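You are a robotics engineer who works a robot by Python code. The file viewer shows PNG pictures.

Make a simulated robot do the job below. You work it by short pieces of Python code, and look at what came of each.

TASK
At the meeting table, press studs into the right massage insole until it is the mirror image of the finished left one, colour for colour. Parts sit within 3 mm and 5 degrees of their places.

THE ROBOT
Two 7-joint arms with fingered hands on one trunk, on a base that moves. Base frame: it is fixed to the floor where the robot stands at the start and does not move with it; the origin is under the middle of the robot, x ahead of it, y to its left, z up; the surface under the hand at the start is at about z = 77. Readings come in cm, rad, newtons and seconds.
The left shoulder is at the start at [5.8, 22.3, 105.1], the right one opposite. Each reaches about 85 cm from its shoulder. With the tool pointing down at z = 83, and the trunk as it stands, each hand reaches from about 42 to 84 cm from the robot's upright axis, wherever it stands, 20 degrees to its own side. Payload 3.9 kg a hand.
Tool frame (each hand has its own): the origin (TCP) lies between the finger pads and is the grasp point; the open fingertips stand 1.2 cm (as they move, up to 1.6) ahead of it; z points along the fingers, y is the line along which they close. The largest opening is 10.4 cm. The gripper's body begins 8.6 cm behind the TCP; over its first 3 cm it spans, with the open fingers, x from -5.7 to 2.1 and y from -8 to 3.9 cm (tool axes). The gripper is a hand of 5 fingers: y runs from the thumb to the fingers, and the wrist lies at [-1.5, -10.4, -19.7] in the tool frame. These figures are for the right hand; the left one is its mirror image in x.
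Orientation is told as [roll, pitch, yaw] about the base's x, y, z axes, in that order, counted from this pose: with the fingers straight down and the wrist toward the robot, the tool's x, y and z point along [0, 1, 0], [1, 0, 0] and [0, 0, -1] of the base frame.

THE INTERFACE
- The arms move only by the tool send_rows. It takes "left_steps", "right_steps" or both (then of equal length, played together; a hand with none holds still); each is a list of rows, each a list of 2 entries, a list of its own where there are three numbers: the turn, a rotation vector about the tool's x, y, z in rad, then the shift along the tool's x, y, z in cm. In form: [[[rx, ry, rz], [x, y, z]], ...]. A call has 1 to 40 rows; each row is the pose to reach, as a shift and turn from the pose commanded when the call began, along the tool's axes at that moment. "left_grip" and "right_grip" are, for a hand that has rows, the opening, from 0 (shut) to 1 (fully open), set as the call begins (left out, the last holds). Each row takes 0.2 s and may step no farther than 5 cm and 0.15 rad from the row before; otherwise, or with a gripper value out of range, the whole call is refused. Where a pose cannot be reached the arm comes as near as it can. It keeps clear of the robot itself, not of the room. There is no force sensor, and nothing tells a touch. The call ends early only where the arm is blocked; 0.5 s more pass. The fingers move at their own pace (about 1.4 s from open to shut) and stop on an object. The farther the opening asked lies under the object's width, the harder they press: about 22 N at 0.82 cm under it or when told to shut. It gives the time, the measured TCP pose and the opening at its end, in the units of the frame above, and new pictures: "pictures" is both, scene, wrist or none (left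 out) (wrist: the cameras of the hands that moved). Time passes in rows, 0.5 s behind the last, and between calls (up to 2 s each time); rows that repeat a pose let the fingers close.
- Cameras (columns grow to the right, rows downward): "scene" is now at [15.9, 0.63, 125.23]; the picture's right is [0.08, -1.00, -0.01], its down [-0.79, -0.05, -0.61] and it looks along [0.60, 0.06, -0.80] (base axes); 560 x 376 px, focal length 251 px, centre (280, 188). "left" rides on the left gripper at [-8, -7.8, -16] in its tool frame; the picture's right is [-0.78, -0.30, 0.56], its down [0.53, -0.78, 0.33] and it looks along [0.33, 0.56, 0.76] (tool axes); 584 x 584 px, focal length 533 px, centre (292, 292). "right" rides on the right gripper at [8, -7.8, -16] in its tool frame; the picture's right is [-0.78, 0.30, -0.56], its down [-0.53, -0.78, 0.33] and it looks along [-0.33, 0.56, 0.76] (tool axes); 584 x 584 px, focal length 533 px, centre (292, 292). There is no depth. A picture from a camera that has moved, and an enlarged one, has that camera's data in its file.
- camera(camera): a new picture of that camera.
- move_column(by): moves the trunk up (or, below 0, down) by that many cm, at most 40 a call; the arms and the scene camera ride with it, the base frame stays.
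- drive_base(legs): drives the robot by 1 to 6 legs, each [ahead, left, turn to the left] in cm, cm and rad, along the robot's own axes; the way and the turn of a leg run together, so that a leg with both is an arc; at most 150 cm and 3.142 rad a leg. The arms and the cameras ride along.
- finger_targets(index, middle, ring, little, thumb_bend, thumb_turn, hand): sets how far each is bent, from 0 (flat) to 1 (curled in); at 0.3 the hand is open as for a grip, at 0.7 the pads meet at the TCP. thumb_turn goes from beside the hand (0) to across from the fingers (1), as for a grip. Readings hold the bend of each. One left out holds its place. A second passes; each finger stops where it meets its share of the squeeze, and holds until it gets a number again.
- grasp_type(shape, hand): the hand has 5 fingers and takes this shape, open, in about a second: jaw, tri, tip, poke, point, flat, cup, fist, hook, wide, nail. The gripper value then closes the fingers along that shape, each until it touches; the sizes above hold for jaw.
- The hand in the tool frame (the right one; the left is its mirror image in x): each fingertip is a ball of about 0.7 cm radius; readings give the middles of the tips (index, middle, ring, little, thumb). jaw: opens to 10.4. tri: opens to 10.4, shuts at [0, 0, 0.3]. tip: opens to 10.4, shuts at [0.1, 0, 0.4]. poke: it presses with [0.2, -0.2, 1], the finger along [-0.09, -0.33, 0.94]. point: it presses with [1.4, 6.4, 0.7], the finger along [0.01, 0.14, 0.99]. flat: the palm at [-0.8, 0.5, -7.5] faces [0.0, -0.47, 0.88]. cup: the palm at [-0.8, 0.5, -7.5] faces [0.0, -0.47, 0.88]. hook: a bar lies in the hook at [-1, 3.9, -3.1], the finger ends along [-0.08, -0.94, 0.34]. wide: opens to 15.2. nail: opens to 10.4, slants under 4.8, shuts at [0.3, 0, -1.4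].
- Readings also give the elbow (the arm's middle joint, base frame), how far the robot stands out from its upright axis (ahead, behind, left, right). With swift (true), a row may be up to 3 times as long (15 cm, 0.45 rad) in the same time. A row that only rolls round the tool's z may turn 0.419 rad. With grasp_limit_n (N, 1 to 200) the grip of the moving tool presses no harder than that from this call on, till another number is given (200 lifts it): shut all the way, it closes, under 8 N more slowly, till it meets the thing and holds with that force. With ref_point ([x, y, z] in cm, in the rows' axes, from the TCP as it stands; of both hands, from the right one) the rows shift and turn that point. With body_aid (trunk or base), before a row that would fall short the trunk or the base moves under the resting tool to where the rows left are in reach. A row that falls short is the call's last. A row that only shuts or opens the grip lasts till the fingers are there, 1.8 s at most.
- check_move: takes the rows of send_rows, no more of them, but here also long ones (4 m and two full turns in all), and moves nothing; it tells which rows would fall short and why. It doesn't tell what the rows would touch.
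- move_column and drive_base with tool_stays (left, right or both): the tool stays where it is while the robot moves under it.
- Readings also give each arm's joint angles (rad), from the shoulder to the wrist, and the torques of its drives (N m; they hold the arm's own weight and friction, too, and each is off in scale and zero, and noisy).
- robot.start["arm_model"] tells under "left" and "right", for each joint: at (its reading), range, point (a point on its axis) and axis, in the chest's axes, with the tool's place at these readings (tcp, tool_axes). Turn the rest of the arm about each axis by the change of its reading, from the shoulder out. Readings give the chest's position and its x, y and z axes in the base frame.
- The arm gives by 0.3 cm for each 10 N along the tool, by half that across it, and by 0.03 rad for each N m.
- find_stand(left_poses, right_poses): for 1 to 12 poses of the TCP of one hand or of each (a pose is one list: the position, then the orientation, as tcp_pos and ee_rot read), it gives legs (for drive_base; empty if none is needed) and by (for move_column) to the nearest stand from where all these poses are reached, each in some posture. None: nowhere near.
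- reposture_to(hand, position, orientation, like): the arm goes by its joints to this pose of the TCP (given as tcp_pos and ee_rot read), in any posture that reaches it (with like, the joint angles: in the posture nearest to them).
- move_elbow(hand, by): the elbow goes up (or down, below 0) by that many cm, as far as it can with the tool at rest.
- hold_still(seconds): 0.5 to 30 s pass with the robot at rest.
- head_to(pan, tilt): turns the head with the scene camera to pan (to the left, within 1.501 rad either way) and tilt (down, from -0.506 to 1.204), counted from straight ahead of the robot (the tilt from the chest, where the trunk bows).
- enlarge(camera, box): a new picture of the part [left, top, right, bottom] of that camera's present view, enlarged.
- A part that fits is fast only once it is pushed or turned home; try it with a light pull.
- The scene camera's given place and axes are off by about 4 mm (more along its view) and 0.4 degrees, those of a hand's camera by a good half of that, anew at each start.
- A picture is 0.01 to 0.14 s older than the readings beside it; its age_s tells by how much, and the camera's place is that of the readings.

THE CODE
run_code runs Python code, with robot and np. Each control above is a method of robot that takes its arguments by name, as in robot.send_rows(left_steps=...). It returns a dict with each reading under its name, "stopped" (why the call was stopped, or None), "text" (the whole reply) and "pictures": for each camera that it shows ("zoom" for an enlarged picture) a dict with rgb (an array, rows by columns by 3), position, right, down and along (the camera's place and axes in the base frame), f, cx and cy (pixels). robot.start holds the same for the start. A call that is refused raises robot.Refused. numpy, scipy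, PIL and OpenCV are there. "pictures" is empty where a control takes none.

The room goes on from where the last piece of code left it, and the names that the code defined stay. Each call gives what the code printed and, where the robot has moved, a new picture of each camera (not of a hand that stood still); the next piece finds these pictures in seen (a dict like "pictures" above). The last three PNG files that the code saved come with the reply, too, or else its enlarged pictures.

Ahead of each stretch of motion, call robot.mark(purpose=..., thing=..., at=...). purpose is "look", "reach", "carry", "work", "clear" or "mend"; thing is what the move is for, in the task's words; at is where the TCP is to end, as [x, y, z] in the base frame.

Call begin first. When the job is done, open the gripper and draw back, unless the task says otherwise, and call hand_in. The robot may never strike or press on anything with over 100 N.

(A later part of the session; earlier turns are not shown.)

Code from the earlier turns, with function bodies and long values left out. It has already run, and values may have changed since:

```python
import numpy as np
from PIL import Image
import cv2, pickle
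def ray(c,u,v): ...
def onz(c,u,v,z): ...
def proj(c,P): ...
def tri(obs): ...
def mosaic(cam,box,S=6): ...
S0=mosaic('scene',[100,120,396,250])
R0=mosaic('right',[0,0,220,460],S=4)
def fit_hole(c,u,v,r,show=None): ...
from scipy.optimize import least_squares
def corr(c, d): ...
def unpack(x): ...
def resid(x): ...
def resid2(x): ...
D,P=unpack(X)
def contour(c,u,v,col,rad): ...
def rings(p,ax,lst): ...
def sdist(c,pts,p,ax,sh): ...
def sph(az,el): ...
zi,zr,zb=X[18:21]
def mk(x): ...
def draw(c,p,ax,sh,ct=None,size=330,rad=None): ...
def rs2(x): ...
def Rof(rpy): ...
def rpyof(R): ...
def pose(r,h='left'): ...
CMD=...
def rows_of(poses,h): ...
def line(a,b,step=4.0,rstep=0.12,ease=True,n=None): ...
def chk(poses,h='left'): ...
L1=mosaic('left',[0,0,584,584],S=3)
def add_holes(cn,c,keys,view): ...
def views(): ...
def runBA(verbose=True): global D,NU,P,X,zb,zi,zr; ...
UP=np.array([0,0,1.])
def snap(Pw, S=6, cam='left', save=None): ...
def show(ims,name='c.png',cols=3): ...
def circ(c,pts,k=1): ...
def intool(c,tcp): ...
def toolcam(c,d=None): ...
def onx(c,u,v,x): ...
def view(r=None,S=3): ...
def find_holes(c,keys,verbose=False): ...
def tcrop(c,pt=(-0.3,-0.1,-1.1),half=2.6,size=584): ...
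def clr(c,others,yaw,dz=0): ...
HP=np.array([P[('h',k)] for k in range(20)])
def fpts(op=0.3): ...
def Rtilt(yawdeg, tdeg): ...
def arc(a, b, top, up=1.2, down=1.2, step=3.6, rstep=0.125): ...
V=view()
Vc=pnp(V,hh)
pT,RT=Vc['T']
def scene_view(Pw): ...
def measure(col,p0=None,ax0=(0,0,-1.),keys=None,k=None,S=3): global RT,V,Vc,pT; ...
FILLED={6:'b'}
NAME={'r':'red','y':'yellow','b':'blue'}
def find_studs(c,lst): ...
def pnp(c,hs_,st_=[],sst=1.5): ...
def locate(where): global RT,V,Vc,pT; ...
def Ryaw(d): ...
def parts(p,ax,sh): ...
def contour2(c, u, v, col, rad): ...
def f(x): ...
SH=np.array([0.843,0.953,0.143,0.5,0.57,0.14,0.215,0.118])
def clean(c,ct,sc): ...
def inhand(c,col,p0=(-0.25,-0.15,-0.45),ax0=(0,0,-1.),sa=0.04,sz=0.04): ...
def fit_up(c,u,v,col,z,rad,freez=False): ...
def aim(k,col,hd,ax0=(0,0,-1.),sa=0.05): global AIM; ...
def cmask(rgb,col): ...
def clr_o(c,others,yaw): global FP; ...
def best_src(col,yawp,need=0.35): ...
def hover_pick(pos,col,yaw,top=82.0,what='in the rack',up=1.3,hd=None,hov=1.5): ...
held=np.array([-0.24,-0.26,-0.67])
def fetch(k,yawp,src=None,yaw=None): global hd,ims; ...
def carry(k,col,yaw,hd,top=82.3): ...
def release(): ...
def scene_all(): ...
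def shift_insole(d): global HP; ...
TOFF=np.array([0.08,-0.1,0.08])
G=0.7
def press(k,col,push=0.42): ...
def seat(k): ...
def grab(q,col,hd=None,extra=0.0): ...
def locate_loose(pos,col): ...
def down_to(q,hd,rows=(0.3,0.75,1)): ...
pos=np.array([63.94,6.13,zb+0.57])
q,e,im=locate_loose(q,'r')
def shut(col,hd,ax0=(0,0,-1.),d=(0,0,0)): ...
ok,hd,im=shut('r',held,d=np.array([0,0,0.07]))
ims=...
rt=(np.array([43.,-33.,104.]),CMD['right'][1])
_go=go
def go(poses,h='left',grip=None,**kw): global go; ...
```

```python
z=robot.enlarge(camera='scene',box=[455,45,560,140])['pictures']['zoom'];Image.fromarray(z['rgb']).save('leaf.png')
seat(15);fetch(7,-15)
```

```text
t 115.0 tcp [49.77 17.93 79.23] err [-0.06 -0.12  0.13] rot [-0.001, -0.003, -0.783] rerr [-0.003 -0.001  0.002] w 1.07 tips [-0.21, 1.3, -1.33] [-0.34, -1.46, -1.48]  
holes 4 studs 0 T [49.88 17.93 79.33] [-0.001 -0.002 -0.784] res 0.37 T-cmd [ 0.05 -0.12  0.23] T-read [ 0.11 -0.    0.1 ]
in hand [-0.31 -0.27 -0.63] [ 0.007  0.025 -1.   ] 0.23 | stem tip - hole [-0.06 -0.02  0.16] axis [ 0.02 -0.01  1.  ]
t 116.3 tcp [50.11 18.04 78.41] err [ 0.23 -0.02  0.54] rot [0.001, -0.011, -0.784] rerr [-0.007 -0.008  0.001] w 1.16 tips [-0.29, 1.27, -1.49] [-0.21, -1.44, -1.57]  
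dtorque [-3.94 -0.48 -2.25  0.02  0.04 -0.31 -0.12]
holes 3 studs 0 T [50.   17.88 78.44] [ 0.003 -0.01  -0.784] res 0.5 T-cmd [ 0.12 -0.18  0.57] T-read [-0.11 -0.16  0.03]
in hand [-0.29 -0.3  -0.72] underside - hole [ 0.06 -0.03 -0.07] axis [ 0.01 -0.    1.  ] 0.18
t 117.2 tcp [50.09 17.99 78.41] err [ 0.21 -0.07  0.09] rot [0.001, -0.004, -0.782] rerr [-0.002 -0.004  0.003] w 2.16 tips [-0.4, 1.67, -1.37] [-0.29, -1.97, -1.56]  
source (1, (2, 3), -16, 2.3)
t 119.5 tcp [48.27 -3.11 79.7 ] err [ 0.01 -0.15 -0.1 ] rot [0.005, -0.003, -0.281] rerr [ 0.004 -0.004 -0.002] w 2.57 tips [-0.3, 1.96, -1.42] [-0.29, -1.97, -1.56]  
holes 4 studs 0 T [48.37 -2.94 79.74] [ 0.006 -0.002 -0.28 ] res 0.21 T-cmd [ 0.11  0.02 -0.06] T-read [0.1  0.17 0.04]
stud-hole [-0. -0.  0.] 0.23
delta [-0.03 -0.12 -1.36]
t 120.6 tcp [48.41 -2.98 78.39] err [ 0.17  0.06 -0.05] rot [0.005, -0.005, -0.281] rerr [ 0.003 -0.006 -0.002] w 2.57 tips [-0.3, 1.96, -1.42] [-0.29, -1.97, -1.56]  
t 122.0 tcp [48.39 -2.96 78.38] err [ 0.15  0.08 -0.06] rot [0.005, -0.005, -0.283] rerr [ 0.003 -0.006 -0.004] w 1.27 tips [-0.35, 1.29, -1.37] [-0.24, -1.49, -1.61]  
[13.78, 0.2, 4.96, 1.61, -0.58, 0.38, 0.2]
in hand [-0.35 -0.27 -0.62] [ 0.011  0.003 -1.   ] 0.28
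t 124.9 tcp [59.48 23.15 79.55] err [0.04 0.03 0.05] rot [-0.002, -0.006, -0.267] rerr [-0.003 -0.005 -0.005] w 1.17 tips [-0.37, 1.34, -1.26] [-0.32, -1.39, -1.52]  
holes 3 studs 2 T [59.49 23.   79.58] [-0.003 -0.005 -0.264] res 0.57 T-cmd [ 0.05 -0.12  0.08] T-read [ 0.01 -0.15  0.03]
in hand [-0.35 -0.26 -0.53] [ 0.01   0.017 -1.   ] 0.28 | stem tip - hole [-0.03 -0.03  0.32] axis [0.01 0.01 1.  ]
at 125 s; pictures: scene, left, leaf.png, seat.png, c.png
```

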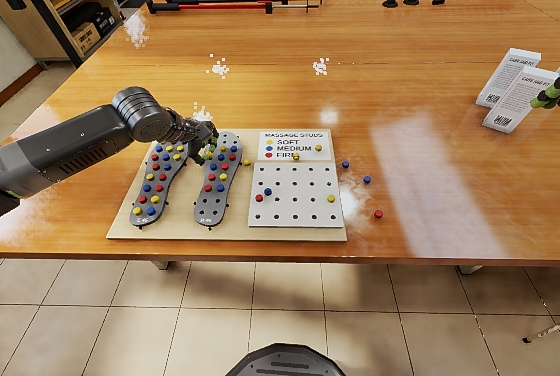

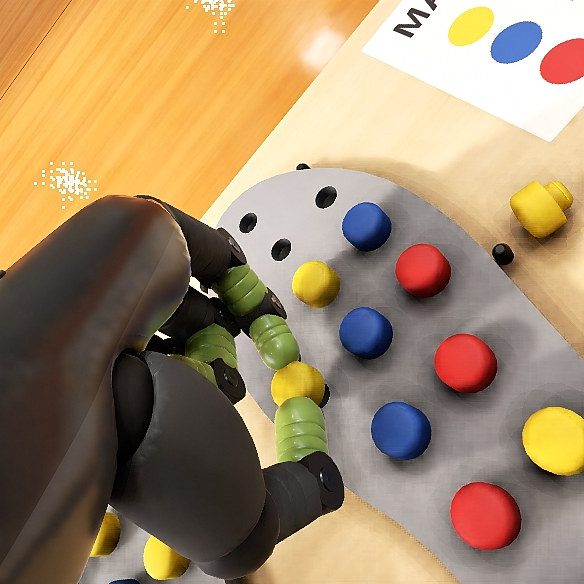

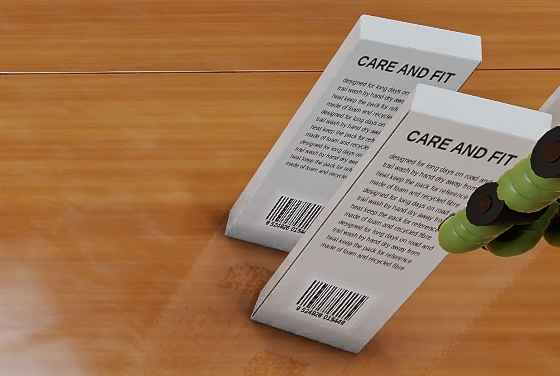

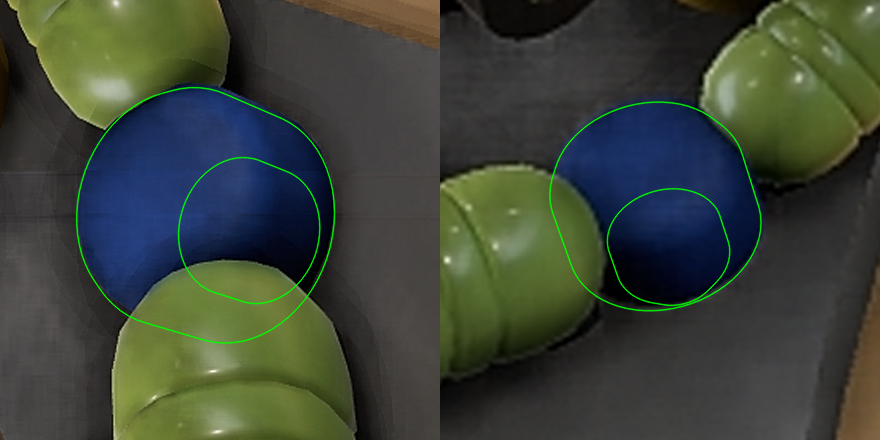

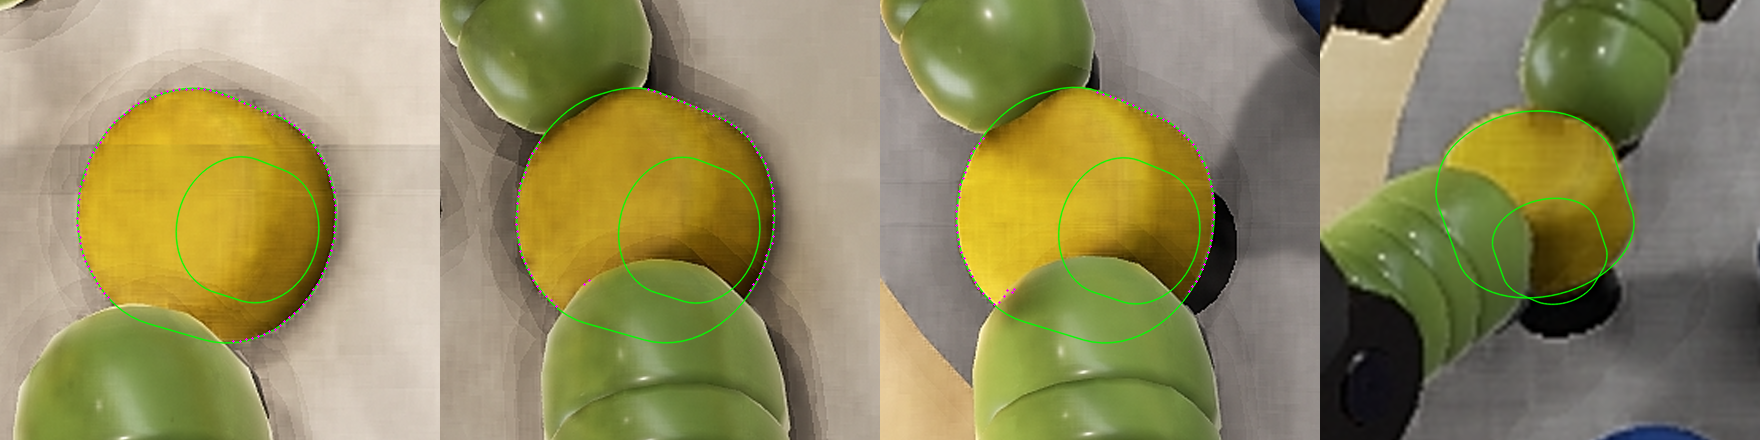

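```python
def find_studs(c,lst,verbose=False):
    cc=corr(c,D['left']);out=[];H_,W_=c['rgb'].shape[:2]
    for k,col in lst:
        uv=proj(cc,P[k]+[0,0,0.45]);dep=np.dot(P[k]-cc['position'],cc['along']);sc=c['f']/dep
        if dep<5 or not(1.1*sc<uv[0]<W_-1.1*sc and 1.1*sc<uv[1]<H_-1.1*sc):continue
        try:
            ct=clean(cc,contour2(cc,*uv,col,1.5*sc),sc)
            if len(ct)<40:continue
            s=least_squares(lambda x:sdist(cc,ct,np.r_[x,P[k][2]],UP,SH),P[k][:2],loss='soft_l1',f_scale=1.0)
            s=least_squares(lambda x:sdist(cc,ct,np.r_[x,P[k][2]],UP,SH),s.x,loss='cauchy',f_scale=0.7)
        except Exception as ex:continue
        inl=np.abs(s.fun)<0.022*sc;v=ct[inl]-proj(cc,np.r_[s.x,P[k][2]+.45])
        cov=len(set(((np.arctan2(v[:,1],v[:,0])+np.pi)/(2*np.pi)*16).astype(int)))
        if verbose:print(k,col,len(ct),round(inl.mean(),2),cov,(s.x-P[k][:2]).round(2))
        if inl.mean()>0.6 and cov>=11 and np.linalg.norm(s.x-P[k][:2])<0.5: out.append((k,proj(cc,np.r_[s.x,P[k][2]])))
    return out
ss=find_studs(V,[(('h',k),c) for k,c in FILLED.items()],True)
for k_,uv in ss:print(k_,(onz(Vc,*uv,zi)-P[k_]).round(2))
V2=pnp(V,[],ss);print(V2['T'][0].round(2),pT.round(2))
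```

```text
('h', 6) b 103 0.91 14 [-0.12  0.14]
('h', 5) y 121 0.87 16 [-0.11  0.11]
('h', 8) b 108 0.9 15 [-0.09  0.11]
('h', 9) r 122 0.8 14 [-0.08  0.14]
('h', 11) r 126 0.88 16 [-0.04  0.13]
('h', 10) b 122 0.95 16 [-0.04  0.09]
('h', 12) r 130 0.75 13 [-0.03  0.04]
('h', 6) [-0.01  0.01  0.  ]
('h', 5) [-0.    0.01  0.  ]
('h', 8) [-0.02  0.    0.  ]
('h', 9) [-0.    0.01  0.  ]
('h', 11) [-0.    0.01  0.  ]
('h', 10) [-0.   -0.01  0.  ]
('h', 12) [-0.03 -0.06  0.  ]
[59.51 23.   79.57] [59.49 23.   79.58]
at 125 s; pictures: none, as the robot has not moved
```

```python
seat(7);fetch(4,-45)
```

```text
t 126.4 tcp [59.44 23.2  78.57] err [-0.02  0.06  0.55] rot [-0.004, -0.008, -0.266] rerr [-0.006 -0.007 -0.004] w 1.28 tips [-0.25, 1.11, -1.42] [-0.24, -1.44, -1.47]  
dtorque [-3.19  0.24 -1.78 -2.21  0.06  0.05 -0.08]
holes 3 studs 7 T [59.55 22.98 78.55] [-0.003 -0.008 -0.266] res 2.95 T-cmd [ 0.09 -0.16  0.53] T-read [ 0.11 -0.22 -0.02]
in hand [-0.28 -0.26 -0.6 ] underside - hole [ 0.05  0.03 -0.07] axis [-0.01  0.    1.  ] 0.22
t 127.3 tcp [59.63 23.12 78.38] err [ 0.17 -0.02 -0.09] rot [-0.002, -0.004, -0.266] rerr [-0.003 -0.003 -0.004] w 2.15 tips [-0.33, 1.69, -1.43] [-0.21, -1.99, -1.57]  
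source (1, (2, 4), -46, 9.74)
t 130.5 tcp [48.55 -7.09 79.98] err [0.07 0.04 0.18] rot [-0.005, -0.001, -0.804] rerr [-0.004  0.003 -0.001] w 2.54 tips [-0.25, 1.84, -1.38] [-0.21, -1.99, -1.57]  
holes 1 studs 1 T [48.72 -7.24 79.82] [-0.002  0.001 -0.801] res 0.42 T-cmd [ 0.24 -0.11  0.02] T-read [ 0.17 -0.15 -0.16]
stud-hole [-0.03  0.    0.  ] 0.53
delta [-0.19  0.02 -1.44]
t 131.9 tcp [48.44 -7.28 78.44] err [ 0.1  -0.16  0.08] rot [-0.005, -0.002, -0.804] rerr [-0.005  0.002 -0.001] w 2.54 tips [-0.25, 1.84, -1.38] [-0.21, -1.99, -1.57]  
t 133.1 tcp [48.45 -7.27 78.45] err [ 0.11 -0.15  0.09] rot [-0.005, -0.002, -0.804] rerr [-0.005  0.002 -0.001] w 1.39 tips [-0.36, 1.35, -1.45] [-0.21, -1.55, -1.6]  
[14.29, -0.13, 5.08, 1.45, -0.42, 0.92, 0.18]
in hand [-0.25 -0.23 -0.72] [ 0.004  0.016 -1.   ] 0.26
t 136.8 tcp [62.79 23.26 79.6 ] err [0.28 0.18 0.2 ] rot [0.006, 0.0, -0.787] rerr [ 0.004 -0.004 -0.002] w 1.13 tips [-0.3, 1.33, -1.28] [-0.23, -1.52, -1.52]  
holes 1 studs 6 T [62.59 22.95 79.51] [ 0.006 -0.001 -0.788] res 0.91 T-cmd [ 0.07 -0.13  0.12] T-read [-0.2  -0.31 -0.09]
in hand [-0.23 -0.27 -0.66] [ 0.009  0.041 -0.999] 0.2 | stem tip - hole [-0.04  0.03  0.38] axis [ 0.03 -0.03  1.  ]
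at 137 s; pictures: scene, left, seat.png, c.png
```

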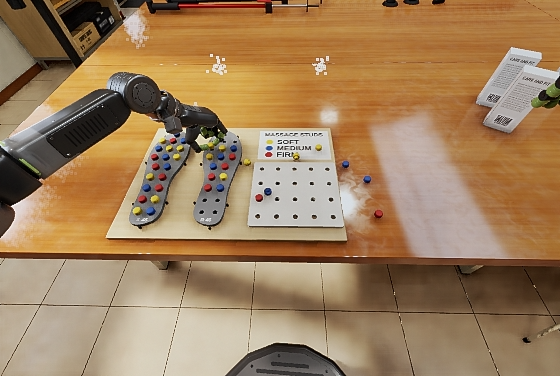

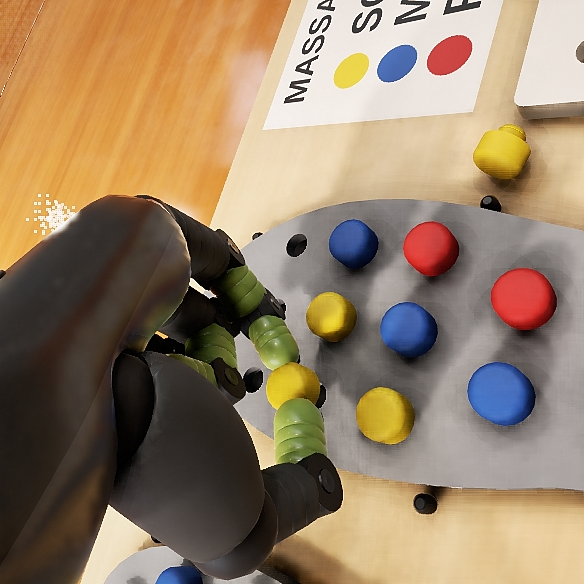

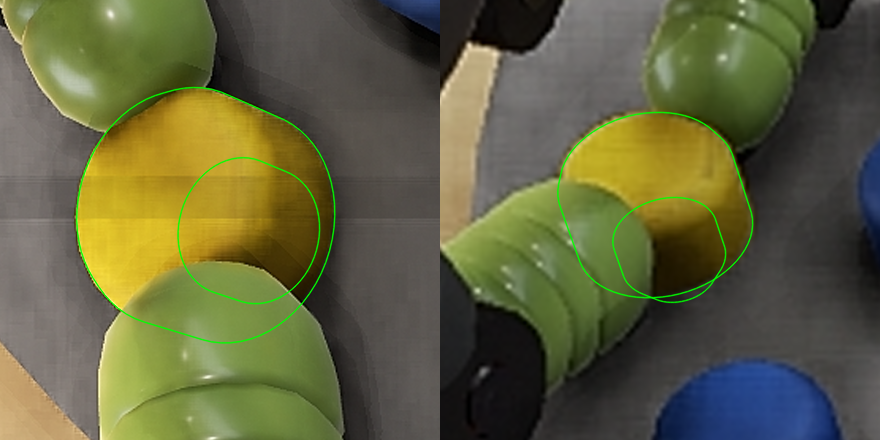

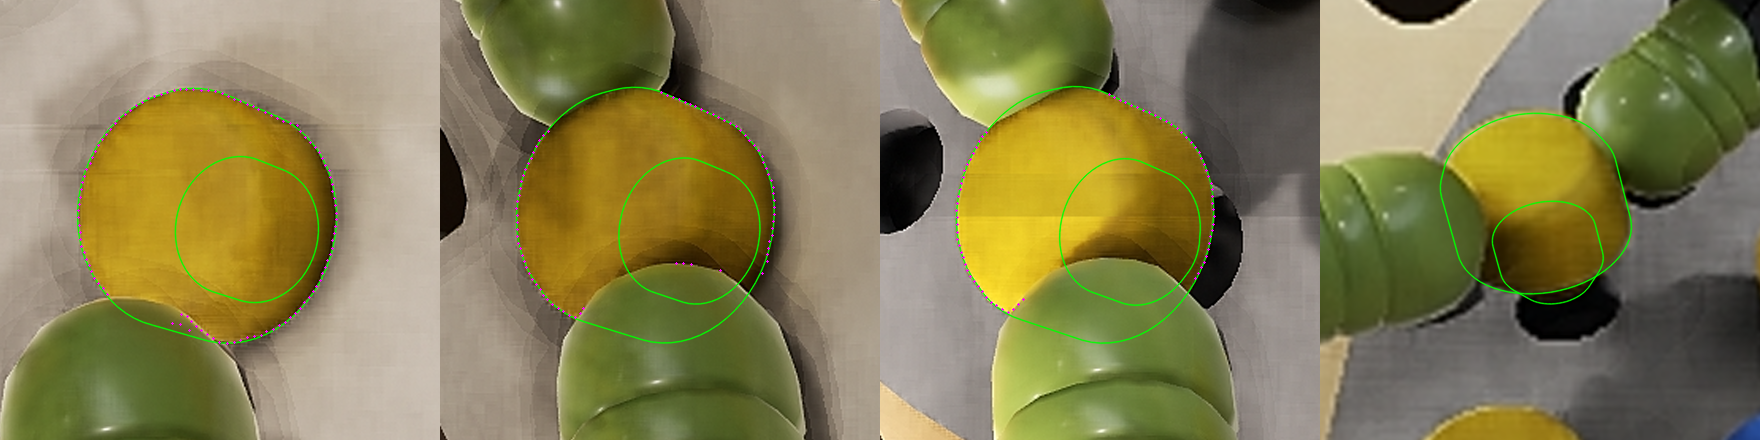

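```python
Sc=corr(S0,D['scene']+NU[0]);Rc=corr(R0,D['right']+NU[2]);L1c=corr(L1,D['left']+NU[3])
ob={'b1':[(Sc,1474,268,'b',36),(Rc,653,935,'b',65),(L1c,1097,272,'b',75)],'b2':[(Sc,1604,359,'b',38),(Rc,745,1211,'b',65),(L1c,1415,40,'b',80)],'r':[(Sc,1671,566,'r',42),(Rc,589,1628,'r',75)],'y':[(Sc,1312,167,'y',34),(Rc,497,591,'y',65),(L1c,756,539,'y',75)]}
LOOSE={}
for n,l in ob.items():
    cts=[contour2(*o_) for o_ in l]
    s=least_squares(lambda x:np.concatenate([sdist(o_[0],ct,x,UP,SH) for o_,ct in zip(l,cts)]),onz(Sc,l[0][1],l[0][2],78.2)-[0,0,.45],loss='cauchy',f_scale=0.7)
    LOOSE[n]=s.x;print(n,s.x.round(2),np.median(abs(s.fun)).round(2))
seat(4)
```

```text
b1 [ 60.02 -11.68  77.59] 0.23
b2 [ 55.33 -16.39  77.6 ] 0.26
r [ 45.68 -17.43  77.62] 0.22
y [64.5  -4.87 78.78] 0.22
t 138.1 tcp [62.7 23.1 78.4] err [0.16 0.04 0.52] rot [0.007, -0.006, -0.786] rerr [ 0.001 -0.009 -0.001] w 1.2 tips [-0.36, 1.22, -1.4] [-0.23, -1.52, -1.52]  
dtorque [-3.84  0.07 -1.84 -0.13 -0.09 -0.56 -0.05]
holes 1 studs 7 T [62.64 22.93 78.45] [ 0.005 -0.007 -0.784] res 1.1 T-cmd [ 0.1  -0.13  0.57] T-read [-0.06 -0.17  0.05]
in hand [-0.22 -0.28 -0.72] underside - hole [ 0.03  0.01 -0.06] axis [ 0.03 -0.02  1.  ] 0.28
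t 139.0 tcp [62.54 23.04 78.39] err [-0.   -0.02  0.06] rot [0.0, 0.0, -0.784] rerr [0.    0.    0.001] w 2.19 tips [-0.31, 1.71, -1.46] [-0.18, -2.02, -1.47]
at 139 s; pictures: scene, left, seat.png
```

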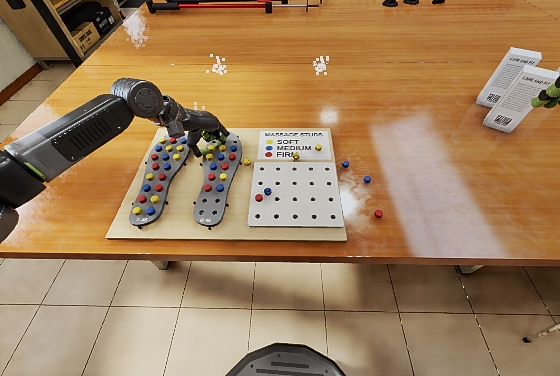

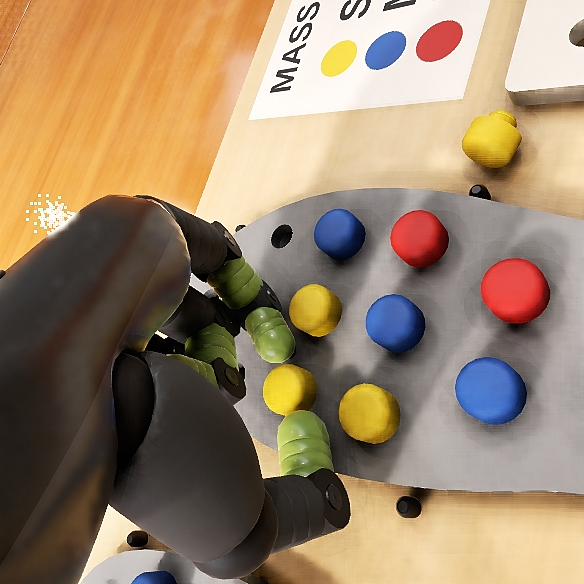

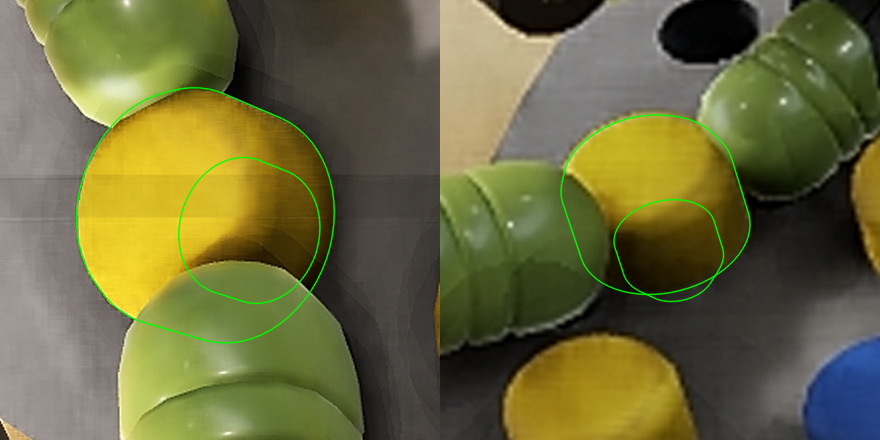

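```python
def fetch_loose(n,col,yaw,k,yawp,what):
    global hd,ims,q
    pos=LOOSE[n].copy()
    R=Ryaw(yaw);tcp=pos-R@held
    robot.mark(purpose='reach',thing=NAME[col]+' stud '+what,at=tcp.round(1).tolist())
    path=arc(CMD['left'],(tcp+[0,0,1.55]-TOFF,R),top=82.2,up=1.3,down=0.9);print([p.round(1).tolist() for p,_ in path[-5:]])
    r=go(path);assert np.linalg.norm(pose(r)[0]-CMD['left'][0])<0.6
    q,e,im=locate_loose(pos,col);ims=[im];show(ims)
    assert e<0.9 and np.linalg.norm(q-pos)<0.5
    down_to(q,held);q,e,im=locate_loose(q,col);ims.append(im);show(ims)
    return RT.T@(q-pT)
pin=fetch_loose('r','r',-60,2,-66,'on the table')
```

```text
[[47.5, -13.7, 81.1], [46.6, -15.7, 80.6], [46.1, -17.0, 80.0], [45.9, -17.4, 79.3], [45.9, -17.4, 78.4]]
t 143.1 tcp [ 45.75 -17.44  78.5 ] err [-0.18 -0.    0.08] rot [0.002, 0.002, -1.05] rerr [ 0.003 -0.001 -0.003] w 2.59 tips [-0.22, 2.03, -1.39] [-0.18, -2.02, -1.47]  
holes 0 studs 0 T [ 45.86 -17.61  78.37] [ 0.002  0.002 -1.049] res 0 T-cmd [-0.07 -0.18 -0.05] T-read [ 0.11 -0.17 -0.13]
stud [ 45.57 -17.44  77.62] 1.64 free z [ 45.67 -17.47  77.49] 1.0 in T [-0.17 -0.29  0.75]
Traceback (most recent call last):
  File "code55", line 13, in <module>
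    pin=fetch_loose('r','r',-60,2,-66,'on the table')
  File "code55", line 10, in fetch_loose
    assert e<0.9 and np.linalg.norm(q-pos)<0.5
           ^^^^^^^^^^^^^^^^^^^^^^^^^^^^^^^^^^^
AssertionError
at 143 s; pictures: scene, left, c.png
```

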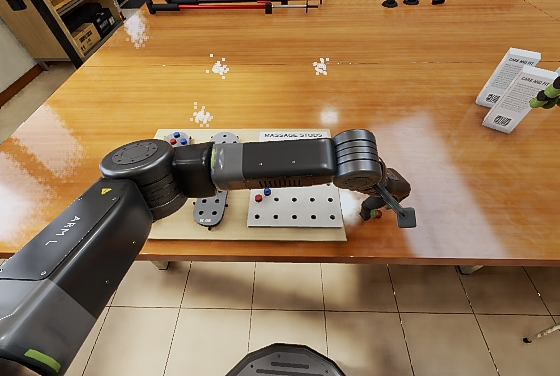

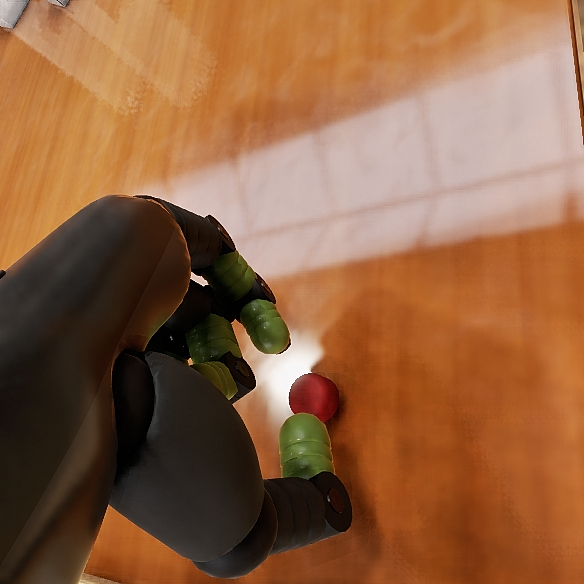

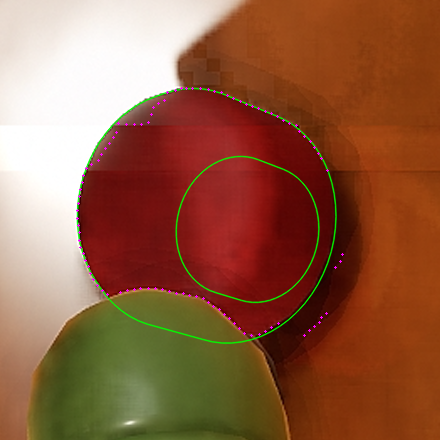

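```python
def cmask(rgb,col):
    f=rgb.astype(float)+1;r,g,b=f[...,0],f[...,1],f[...,2]
    if col=='r':return (g/r<0.62)&(b/r<0.65)&(g-b<0.055*r)&(r>20)
    if col=='b':return (b/r>1.45)&(b>20)
    if col=='y':return (b/g<0.42)&(g/r>0.55)&(g/r<0.99)&(r>30)
def loose_T(pos,col):
    # stud in the camera's tool frame: outline size and the arm's reading together
    locate('rack');p_read=V['tcp'][0]
    zT=pos[2]+(pT[2]-p_read[2])*0.6
    sc=Vc['f']/np.dot(pos-Vc['position'],Vc['along']);uv=proj(Vc,pos+[0,0,.45])
    ct=clean(Vc,contour2(Vc,*uv,col,1.6*sc),sc)
    def f(x):
        d=sdist(Vc,ct,x,UP,SH)/0.7;return np.r_[np.sign(d)*np.sqrt(np.log1p(d*d))*0.5,(x[2]-zT)/0.07]
    s=least_squares(f,np.r_[pos[:2],zT]);q=s.x;e=np.median(abs(sdist(Vc,ct,q,UP,SH)))
    print('stud',q.round(2),'prior z',round(zT,2),round(e,2),'in T',(RT.T@(q-pT)).round(2))
    return q,e,draw(Vc,q,UP,SH,ct,size=440)
q,e,im=loose_T(np.array([45.62,-17.45,77.6]),'r');ims=[im]
if e<1.0:
    down_to(q,held);q,e,im=loose_T(np.r_[q[:2],77.6],'r');ims.append(im)
show(ims)
```

```text
holes 0 studs 0 T [ 45.86 -17.61  78.37] [ 0.002  0.002 -1.049] res 0 T-cmd [-0.07 -0.18 -0.05] T-read [ 0.11 -0.17 -0.13]
stud [ 45.66 -17.47  77.5 ] prior z 77.52 0.51 in T [-0.1  -0.22  0.87]
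delta [ 0.14  0.04 -1.54]
t 144.7 tcp [ 46.03 -17.33  76.88] err [ 0.    0.08 -0.  ] rot [0.002, 0.002, -1.05] rerr [ 0.003 -0.001 -0.003] w 2.59 tips [-0.22, 2.03, -1.39] [-0.18, -2.02, -1.47]  
holes 0 studs 0 T [ 46.08 -17.57  76.77] [ 1.000e-03  3.000e-03 -1.049e+00] res 0 T-cmd [ 0.05 -0.16 -0.11] T-read [ 0.05 -0.24 -0.11]
stud [ 45.59 -17.43  77.46] prior z 77.54 0.48 in T [-0.36 -0.36 -0.68]
at 145 s; pictures: scene, left, c.png
```

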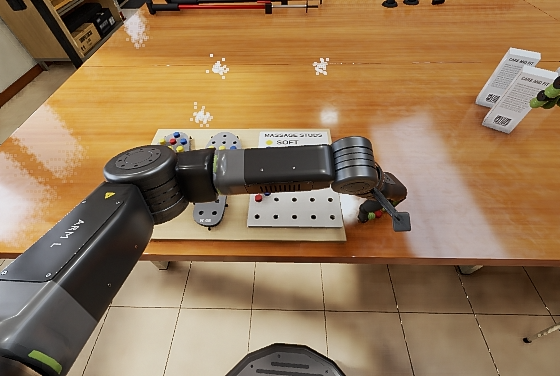

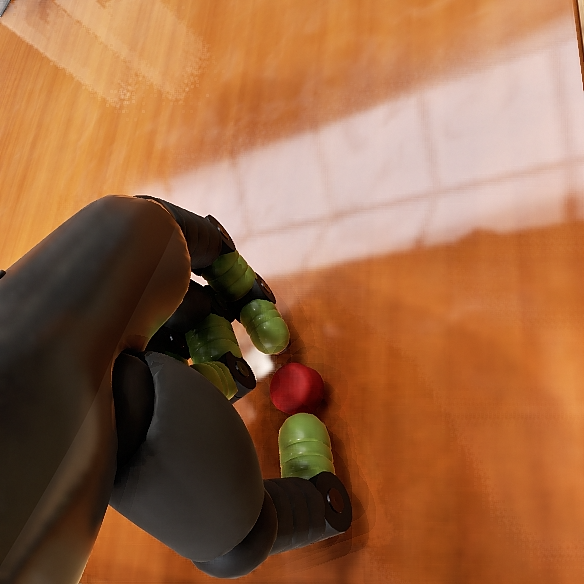

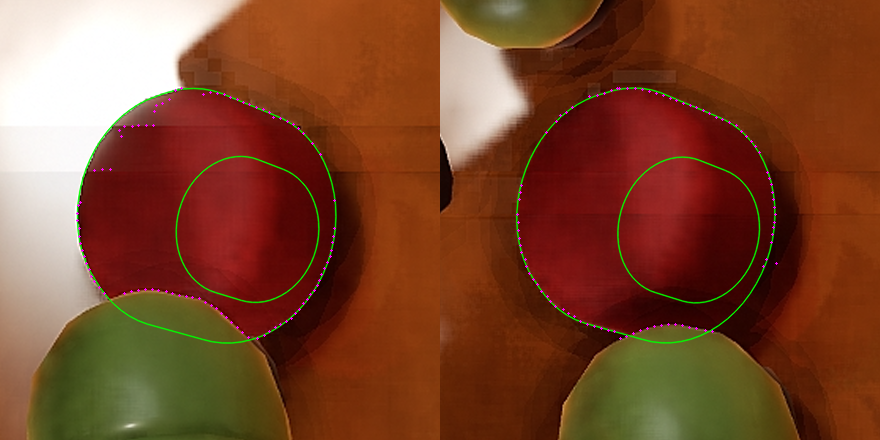

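```python
def carry(k,col,yaw,hd,top=82.3,up=0.8):
    R=Ryaw(yaw);tcp=HP[k]-R@hd
    robot.mark(purpose='carry',thing=NAME[col]+' stud to its hole in the right insole',at=tcp.round(1).tolist())
    go(arc(CMD['left'],(tcp+[0,0,0.98]-TOFF,R),top=top,up=up,down=1.0))
    return aim(k,col,hd)
ok,hd,im=shut('r',held);ims=[im]
if ok:ims+=carry(2,'r',-66,hd,up=1.2)
show(ims)
```

```text
t 145.9 tcp [ 46.02 -17.34  76.88] err [-0.01  0.07 -0.  ] rot [0.002, 0.002, -1.05] rerr [ 0.003 -0.001 -0.003] w 1.49 tips [-0.31, 1.3, -1.57] [-0.13, -1.59, -1.63]  
in hand [-0.33 -0.21 -0.72] [-0.009  0.072 -0.997] 0.48
t 149.7 tcp [65.76 20.46 79.54] err [0.08 0.1  0.14] rot [0.004, 0.001, -1.151] rerr [ 0.003 -0.003  0.001] w 1.26 tips [-0.32, 1.26, -1.44] [-0.3, -1.63, -1.53]  
holes 2 studs 6 T [65.64 20.2  79.54] [ 0.004  0.002 -1.147] res 0.99 T-cmd [-0.04 -0.15  0.15] T-read [-0.12 -0.26  0.  ]
in hand [-0.37 -0.27 -0.68] [-0.002  0.087 -0.996] 0.22 | stem tip - hole [-0.2   0.02  0.44] axis [ 0.03 -0.08  1.  ]
at 150 s; pictures: scene, left, c.png
```

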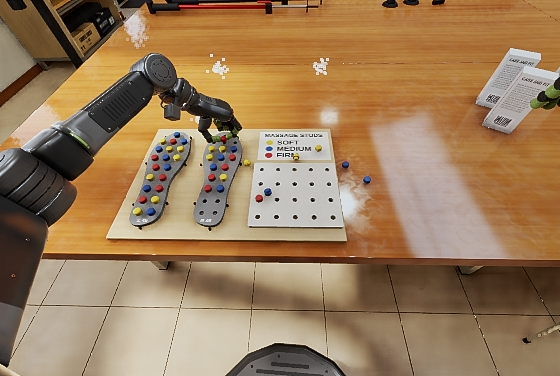

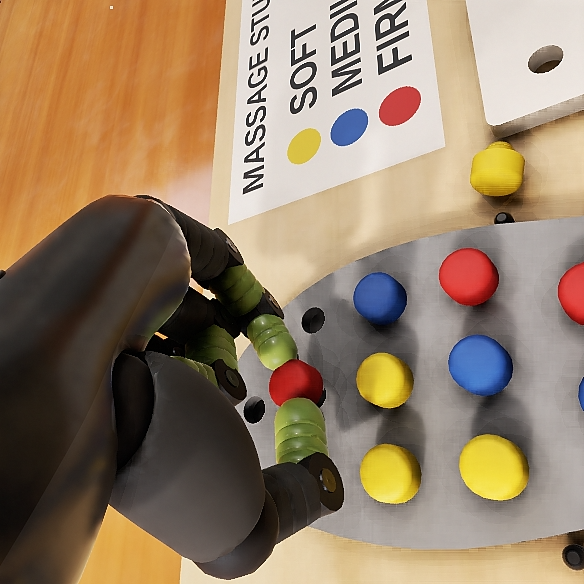

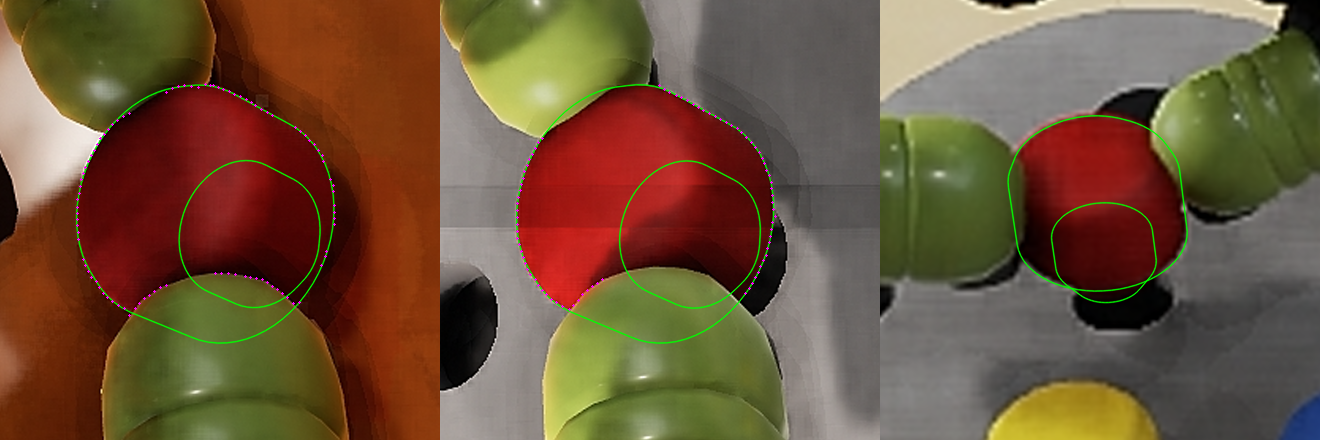

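```python
def fetch_loose(n,col,yaw,what):
    global hd,ims,q
    pos=LOOSE[n].copy()
    R=Ryaw(yaw);tcp=pos-R@held
    robot.mark(purpose='reach',thing=NAME[col]+' stud '+what,at=tcp.round(1).tolist())
    path=arc(CMD['left'],(tcp+[0,0,1.55]-TOFF,R),top=82.2,up=1.3,down=0.9);print([p.round(1).tolist() for p,_ in path[-5:]])
    r=go(path);assert np.linalg.norm(pose(r)[0]-CMD['left'][0])<0.6
    q,e,im=loose_T(pos,col);ims=[im];show(ims)
    assert e<0.9 and np.linalg.norm(q-pos)<0.5
    down_to(q,held);q,e,im=loose_T(np.r_[q[:2],pos[2]],col);ims.append(im);show(ims)
    pin=RT.T@(q-pT);d=RT@(pin-held)
    if abs(d[2])>0.09 or np.hypot(*d[:2])>0.19:
        ok,hd,im=shut(col,held,d=d*0.7)
    else: ok,hd,im=shut(col,held)
    ims.append(im);show(ims);assert ok
seat(2);fetch_loose('b2','b',-45,'on the table')
ims+=carry(1,'b',-45,hd,up=1.2);show(ims)
```

```text
t 151.1 tcp [65.88 20.54 78.23] err [0.07 0.2  0.38] rot [0.006, -0.002, -1.147] rerr [ 0.001 -0.006  0.005] w 1.34 tips [-0.27, 1.28, -1.56] [-0.3, -1.63, -1.53]  
dtorque [-3.1  -0.8  -2.1  -1.18 -0.29 -0.45 -0.05]
holes 0 studs 6 T [65.87 20.22 78.37] [ 0.006 -0.004 -1.147] res 0.72 T-cmd [ 0.05 -0.12  0.53] T-read [-0.01 -0.32  0.14]
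in hand [-0.38 -0.26 -0.78] underside - hole [ 0.03 -0.02 -0.07] axis [ 0.01 -0.02  1.  ] 0.24
t 152.0 tcp [65.87 20.57 78.28] err [ 0.06  0.23 -0.02] rot [0.005, 0.002, -1.148] rerr [ 0.004 -0.004  0.004] w 2.1 tips [-0.33, 1.77, -1.39] [-0.28, -1.93, -1.51]  
[[56.8, -12.0, 81.2], [56.2, -14.3, 80.7], [55.7, -15.8, 80.1], [55.6, -16.3, 79.3], [55.6, -16.3, 78.4]]
t 155.7 tcp [ 55.77 -16.26  78.35] err [ 0.17  0.04 -0.05] rot [0.002, -0.001, -0.791] rerr [ 0.001 -0.002 -0.006] w 2.4 tips [-0.32, 1.9, -1.28] [-0.18, -2.01, -1.51]  
holes 0 studs 0 T [ 55.75 -16.36  78.22] [ 0.002 -0.003 -0.79 ] res 0 T-cmd [ 0.15 -0.06 -0.17] T-read [-0.02 -0.1  -0.13]
stud [ 55.23 -16.44  77.43] prior z 77.52 0.27 in T [-0.43 -0.31  0.79]
delta [-0.16 -0.1  -1.47]
t 156.6 tcp [ 55.69 -16.33  76.97] err [0.2  0.04 0.04] rot [0.002, -0.001, -0.791] rerr [ 0.001 -0.002 -0.006] w 2.4 tips [-0.32, 1.9, -1.28] [-0.18, -2.01, -1.51]  
holes 0 studs 0 T [ 55.69 -16.4   76.83] [ 0.003 -0.001 -0.79 ] res 0 T-cmd [ 0.2  -0.03 -0.11] T-read [ 0.   -0.07 -0.14]
stud [ 55.31 -16.4   77.46] prior z 77.51 0.22 in T [-0.28 -0.26 -0.64]
t 157.9 tcp [ 55.67 -16.35  77.  ] err [0.18 0.02 0.07] rot [0.002, -0.001, -0.791] rerr [ 0.001 -0.002 -0.006] w 1.17 tips [-0.33, 1.15, -1.33] [-0.3, -1.58, -1.49]  
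in hand [-0.34 -0.26 -0.67] [ 0.02   0.028 -0.999] 0.22
t 162.2 tcp [65.56 23.38 79.51] err [-0.01  0.02  0.06] rot [0.006, 0.001, -0.784] rerr [ 0.005 -0.004  0.001] w 1.16 tips [-0.33, 1.34, -1.34] [-0.3, -1.58, -1.49]  
holes 1 studs 7 T [65.62 23.15 79.54] [ 0.005  0.003 -0.781] res 0.63 T-cmd [ 0.05 -0.21  0.09] T-read [ 0.06 -0.23  0.03]
in hand [-0.3  -0.24 -0.64] [ 0.002  0.026 -1.   ] 0.25 | stem tip - hole [ 0.   -0.09  0.39] axis [ 0.02 -0.02  1.  ]
at 162 s; pictures: scene, left, seat.png, c.png
```

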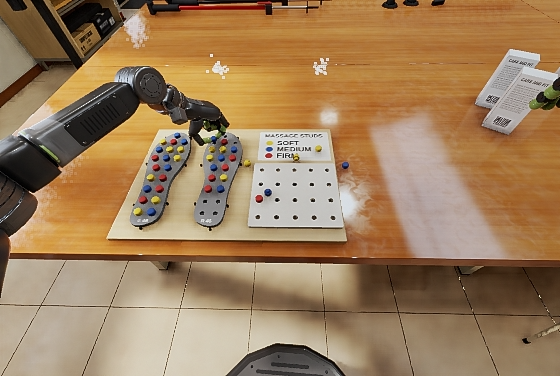

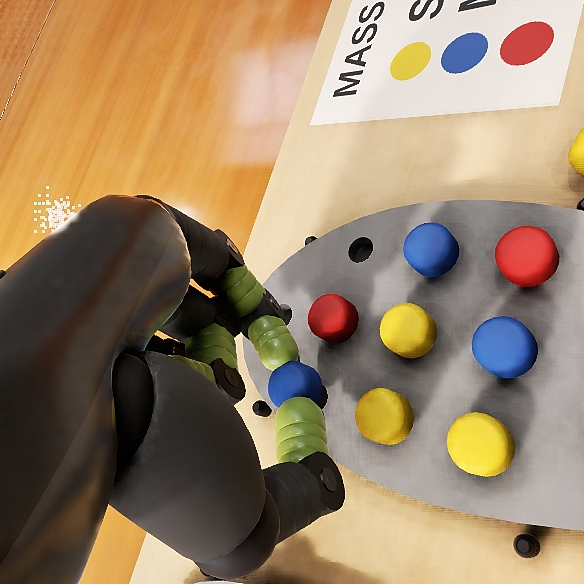

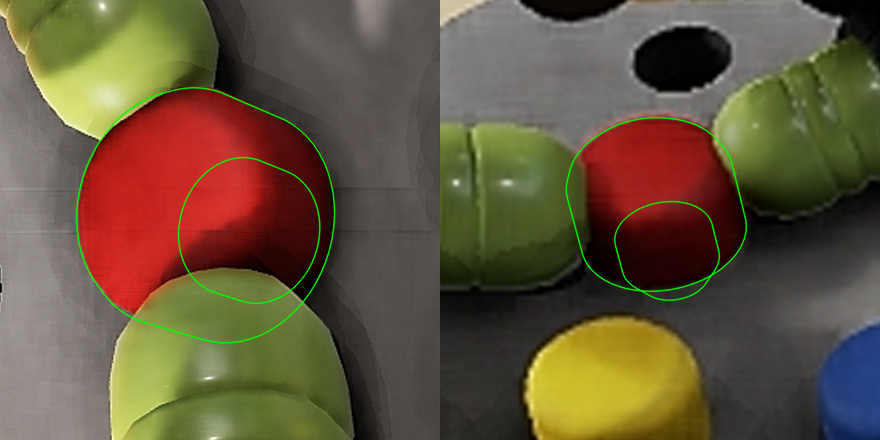

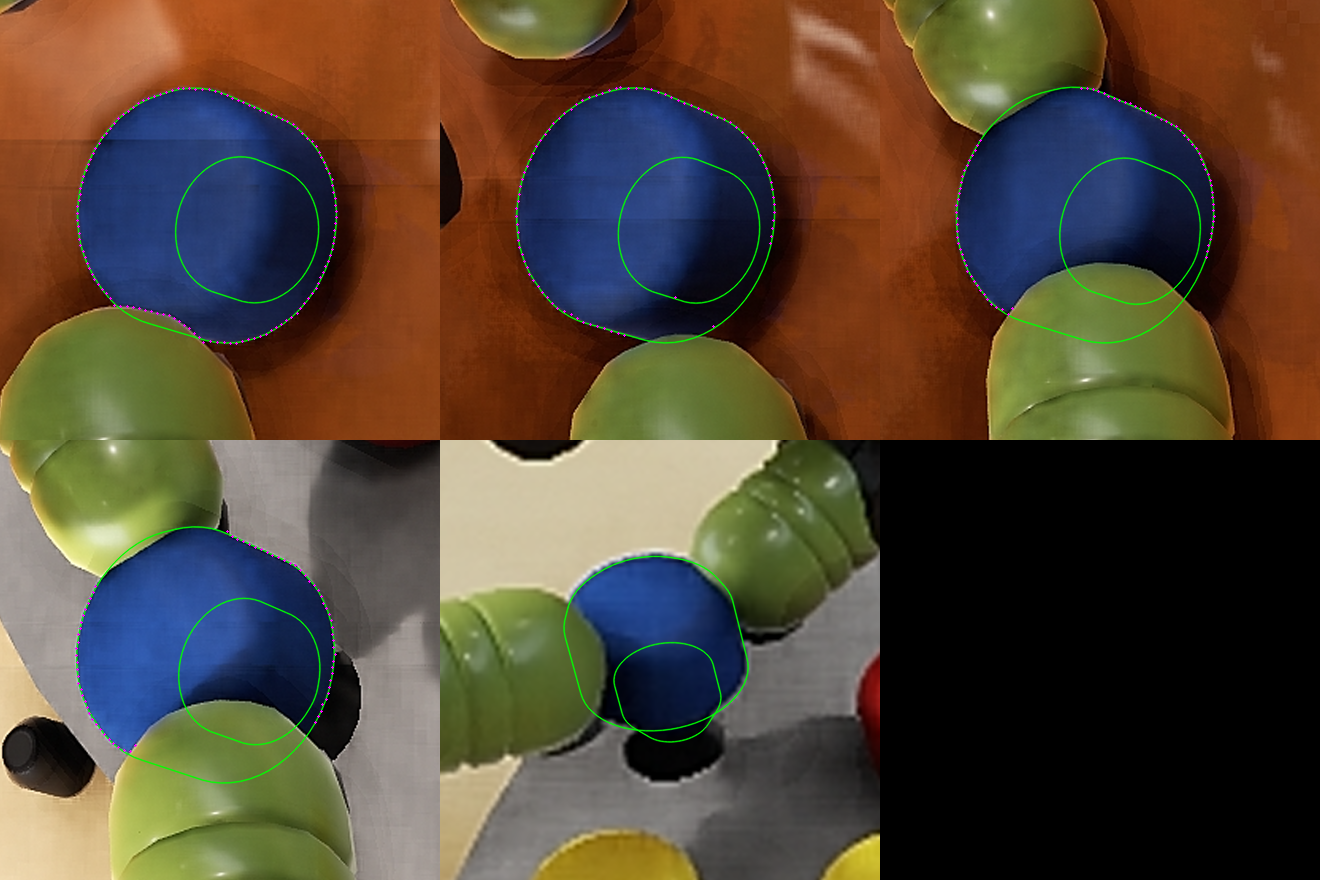

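```python
seat(1)
LOOSE['y'][2]=zb+0.55
for y in (0,15):
    R=Ryaw(y);a_=(LOOSE['y']-R@held,R);R2=Ryaw(45);b_=(HP[3]-R2@held,R2)
    chk(arc(CMD['left'],a_,82.2,step=6,rstep=0.2)+arc(a_,b_,82.3,step=6,rstep=0.2))
print([(y,round(clr(HP[3],HP[list(FILLED)],np.radians(y)),2)) for y in range(20,71,5)])
```

```text
t 163.7 tcp [65.71 23.25 78.36] err [ 0.14 -0.17  0.45] rot [0.005, -0.004, -0.782] rerr [ 0.001 -0.006  0.003] w 1.09 tips [-0.34, 1.03, -1.52] [-0.14, -1.43, -1.65]  
dtorque [-3.43  0.65 -1.26  0.3  -0.06 -0.33 -0.05]
holes 1 studs 7 T [65.77 23.05 78.35] [ 0.004 -0.002 -0.78 ] res 0.67 T-cmd [ 0.2  -0.37  0.44] T-read [ 0.06 -0.2  -0.01]
in hand [ 0.1   0.08 -0.8 ] underside - hole [ 0.66 -0.14 -0.07] axis [-0.08  0.07  0.99] 0.78
Traceback (most recent call last):
  File "code59", line 2, in <module>
    seat(1)
    ~~~~^^^
  File "code45", line 21, in seat
    if not(abs(off[2])<0.13 and np.hypot(*off[:2])<0.13): raise RuntimeError('not seated')
                                                          ^^^^^^^^^^^^^^^^^^^^^^^^^^^^^^^^
RuntimeError: not seated
at 164 s; pictures: scene, left, seat.png
```

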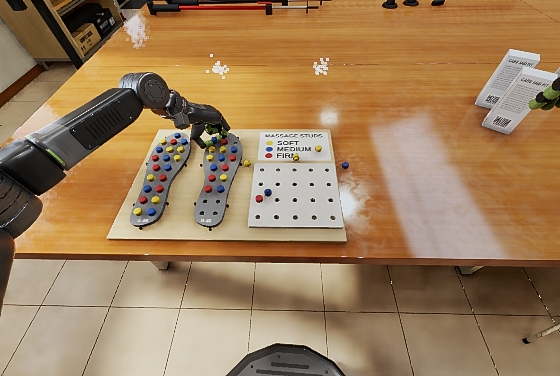

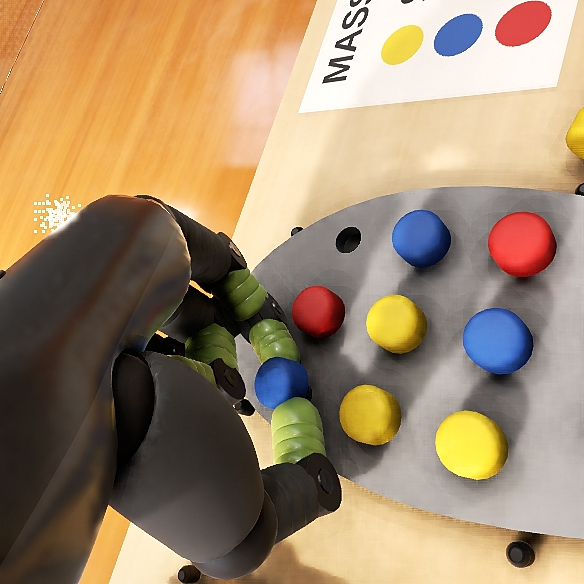

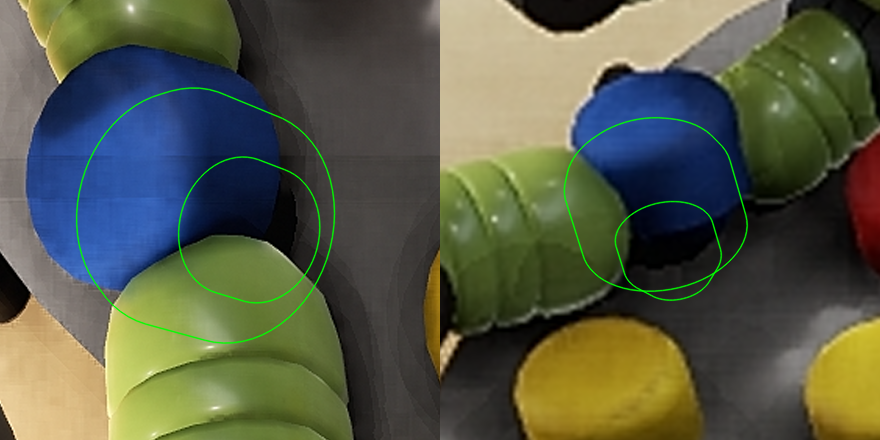

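```python
def fit2(views_,col,p0,ax0,sa=0.5):
    cts=[]
    for c in views_:
        sc=c['f']/np.dot(p0-c['position'],c['along']);cts.append((clean(c,contour2(c,*proj(c,p0+0.45*ax0),col,1.7*sc),sc),sc))
    e1=np.cross(ax0,[0.3,0.9,0.1]);e1/=np.linalg.norm(e1);e2=np.cross(ax0,e1)
    def mk(x):
        ax=ax0+e1*x[3]+e2*x[4];ax/=np.linalg.norm(ax);return p0+ax0*0.5+x[:3]-ax*0.5,ax
    f=lambda x:np.r_[np.concatenate([sdist(c,ct,*mk(x),SH) for c,(ct,sc) in zip(views_,cts)]),x[3:]/sa]
    s=least_squares(f,np.zeros(5),loss='soft_l1',f_scale=1.0);s=least_squares(f,s.x,loss='cauchy',f_scale=0.5)
    p,ax=mk(s.x);return p,ax,np.median(abs(s.fun)),[draw(c,p,ax,SH,ct,size=520,rad=2*sc) for c,(ct,sc) in zip(views_,cts)]
B=scene_view(HP[1]);print(B['n'])
A6=snap(HP[1]+[0,0,0.8],S=6);A6.update({k_:Vc[k_] for k_ in ('position','right','down','along')})
p,ax,e,ims=fit2([A6,B],'b',HP[1]+[0.1,-0.1,0.5],UP)
print((p-HP[1]).round(2),ax.round(2),e,'tip',(p-0.57*ax-HP[1]).round(2),'in T',(RT.T@(p-pT)).round(2),(RT.T@ax).round(2))
show(ims+[cv2.resize(B['rgb'][120:250,215:345],None,fx=4,fy=4,interpolation=cv2.INTER_CUBIC)])
```

```text
1
[ 0.12 -0.19  0.53] [0.13 0.08 0.99] 0.5492623964273733 tip [ 0.05 -0.24 -0.04] in T [-0.31 -0.26 -1.4 ] [ 0.15  0.03 -0.99]
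at 164 s; pictures: c.png
```

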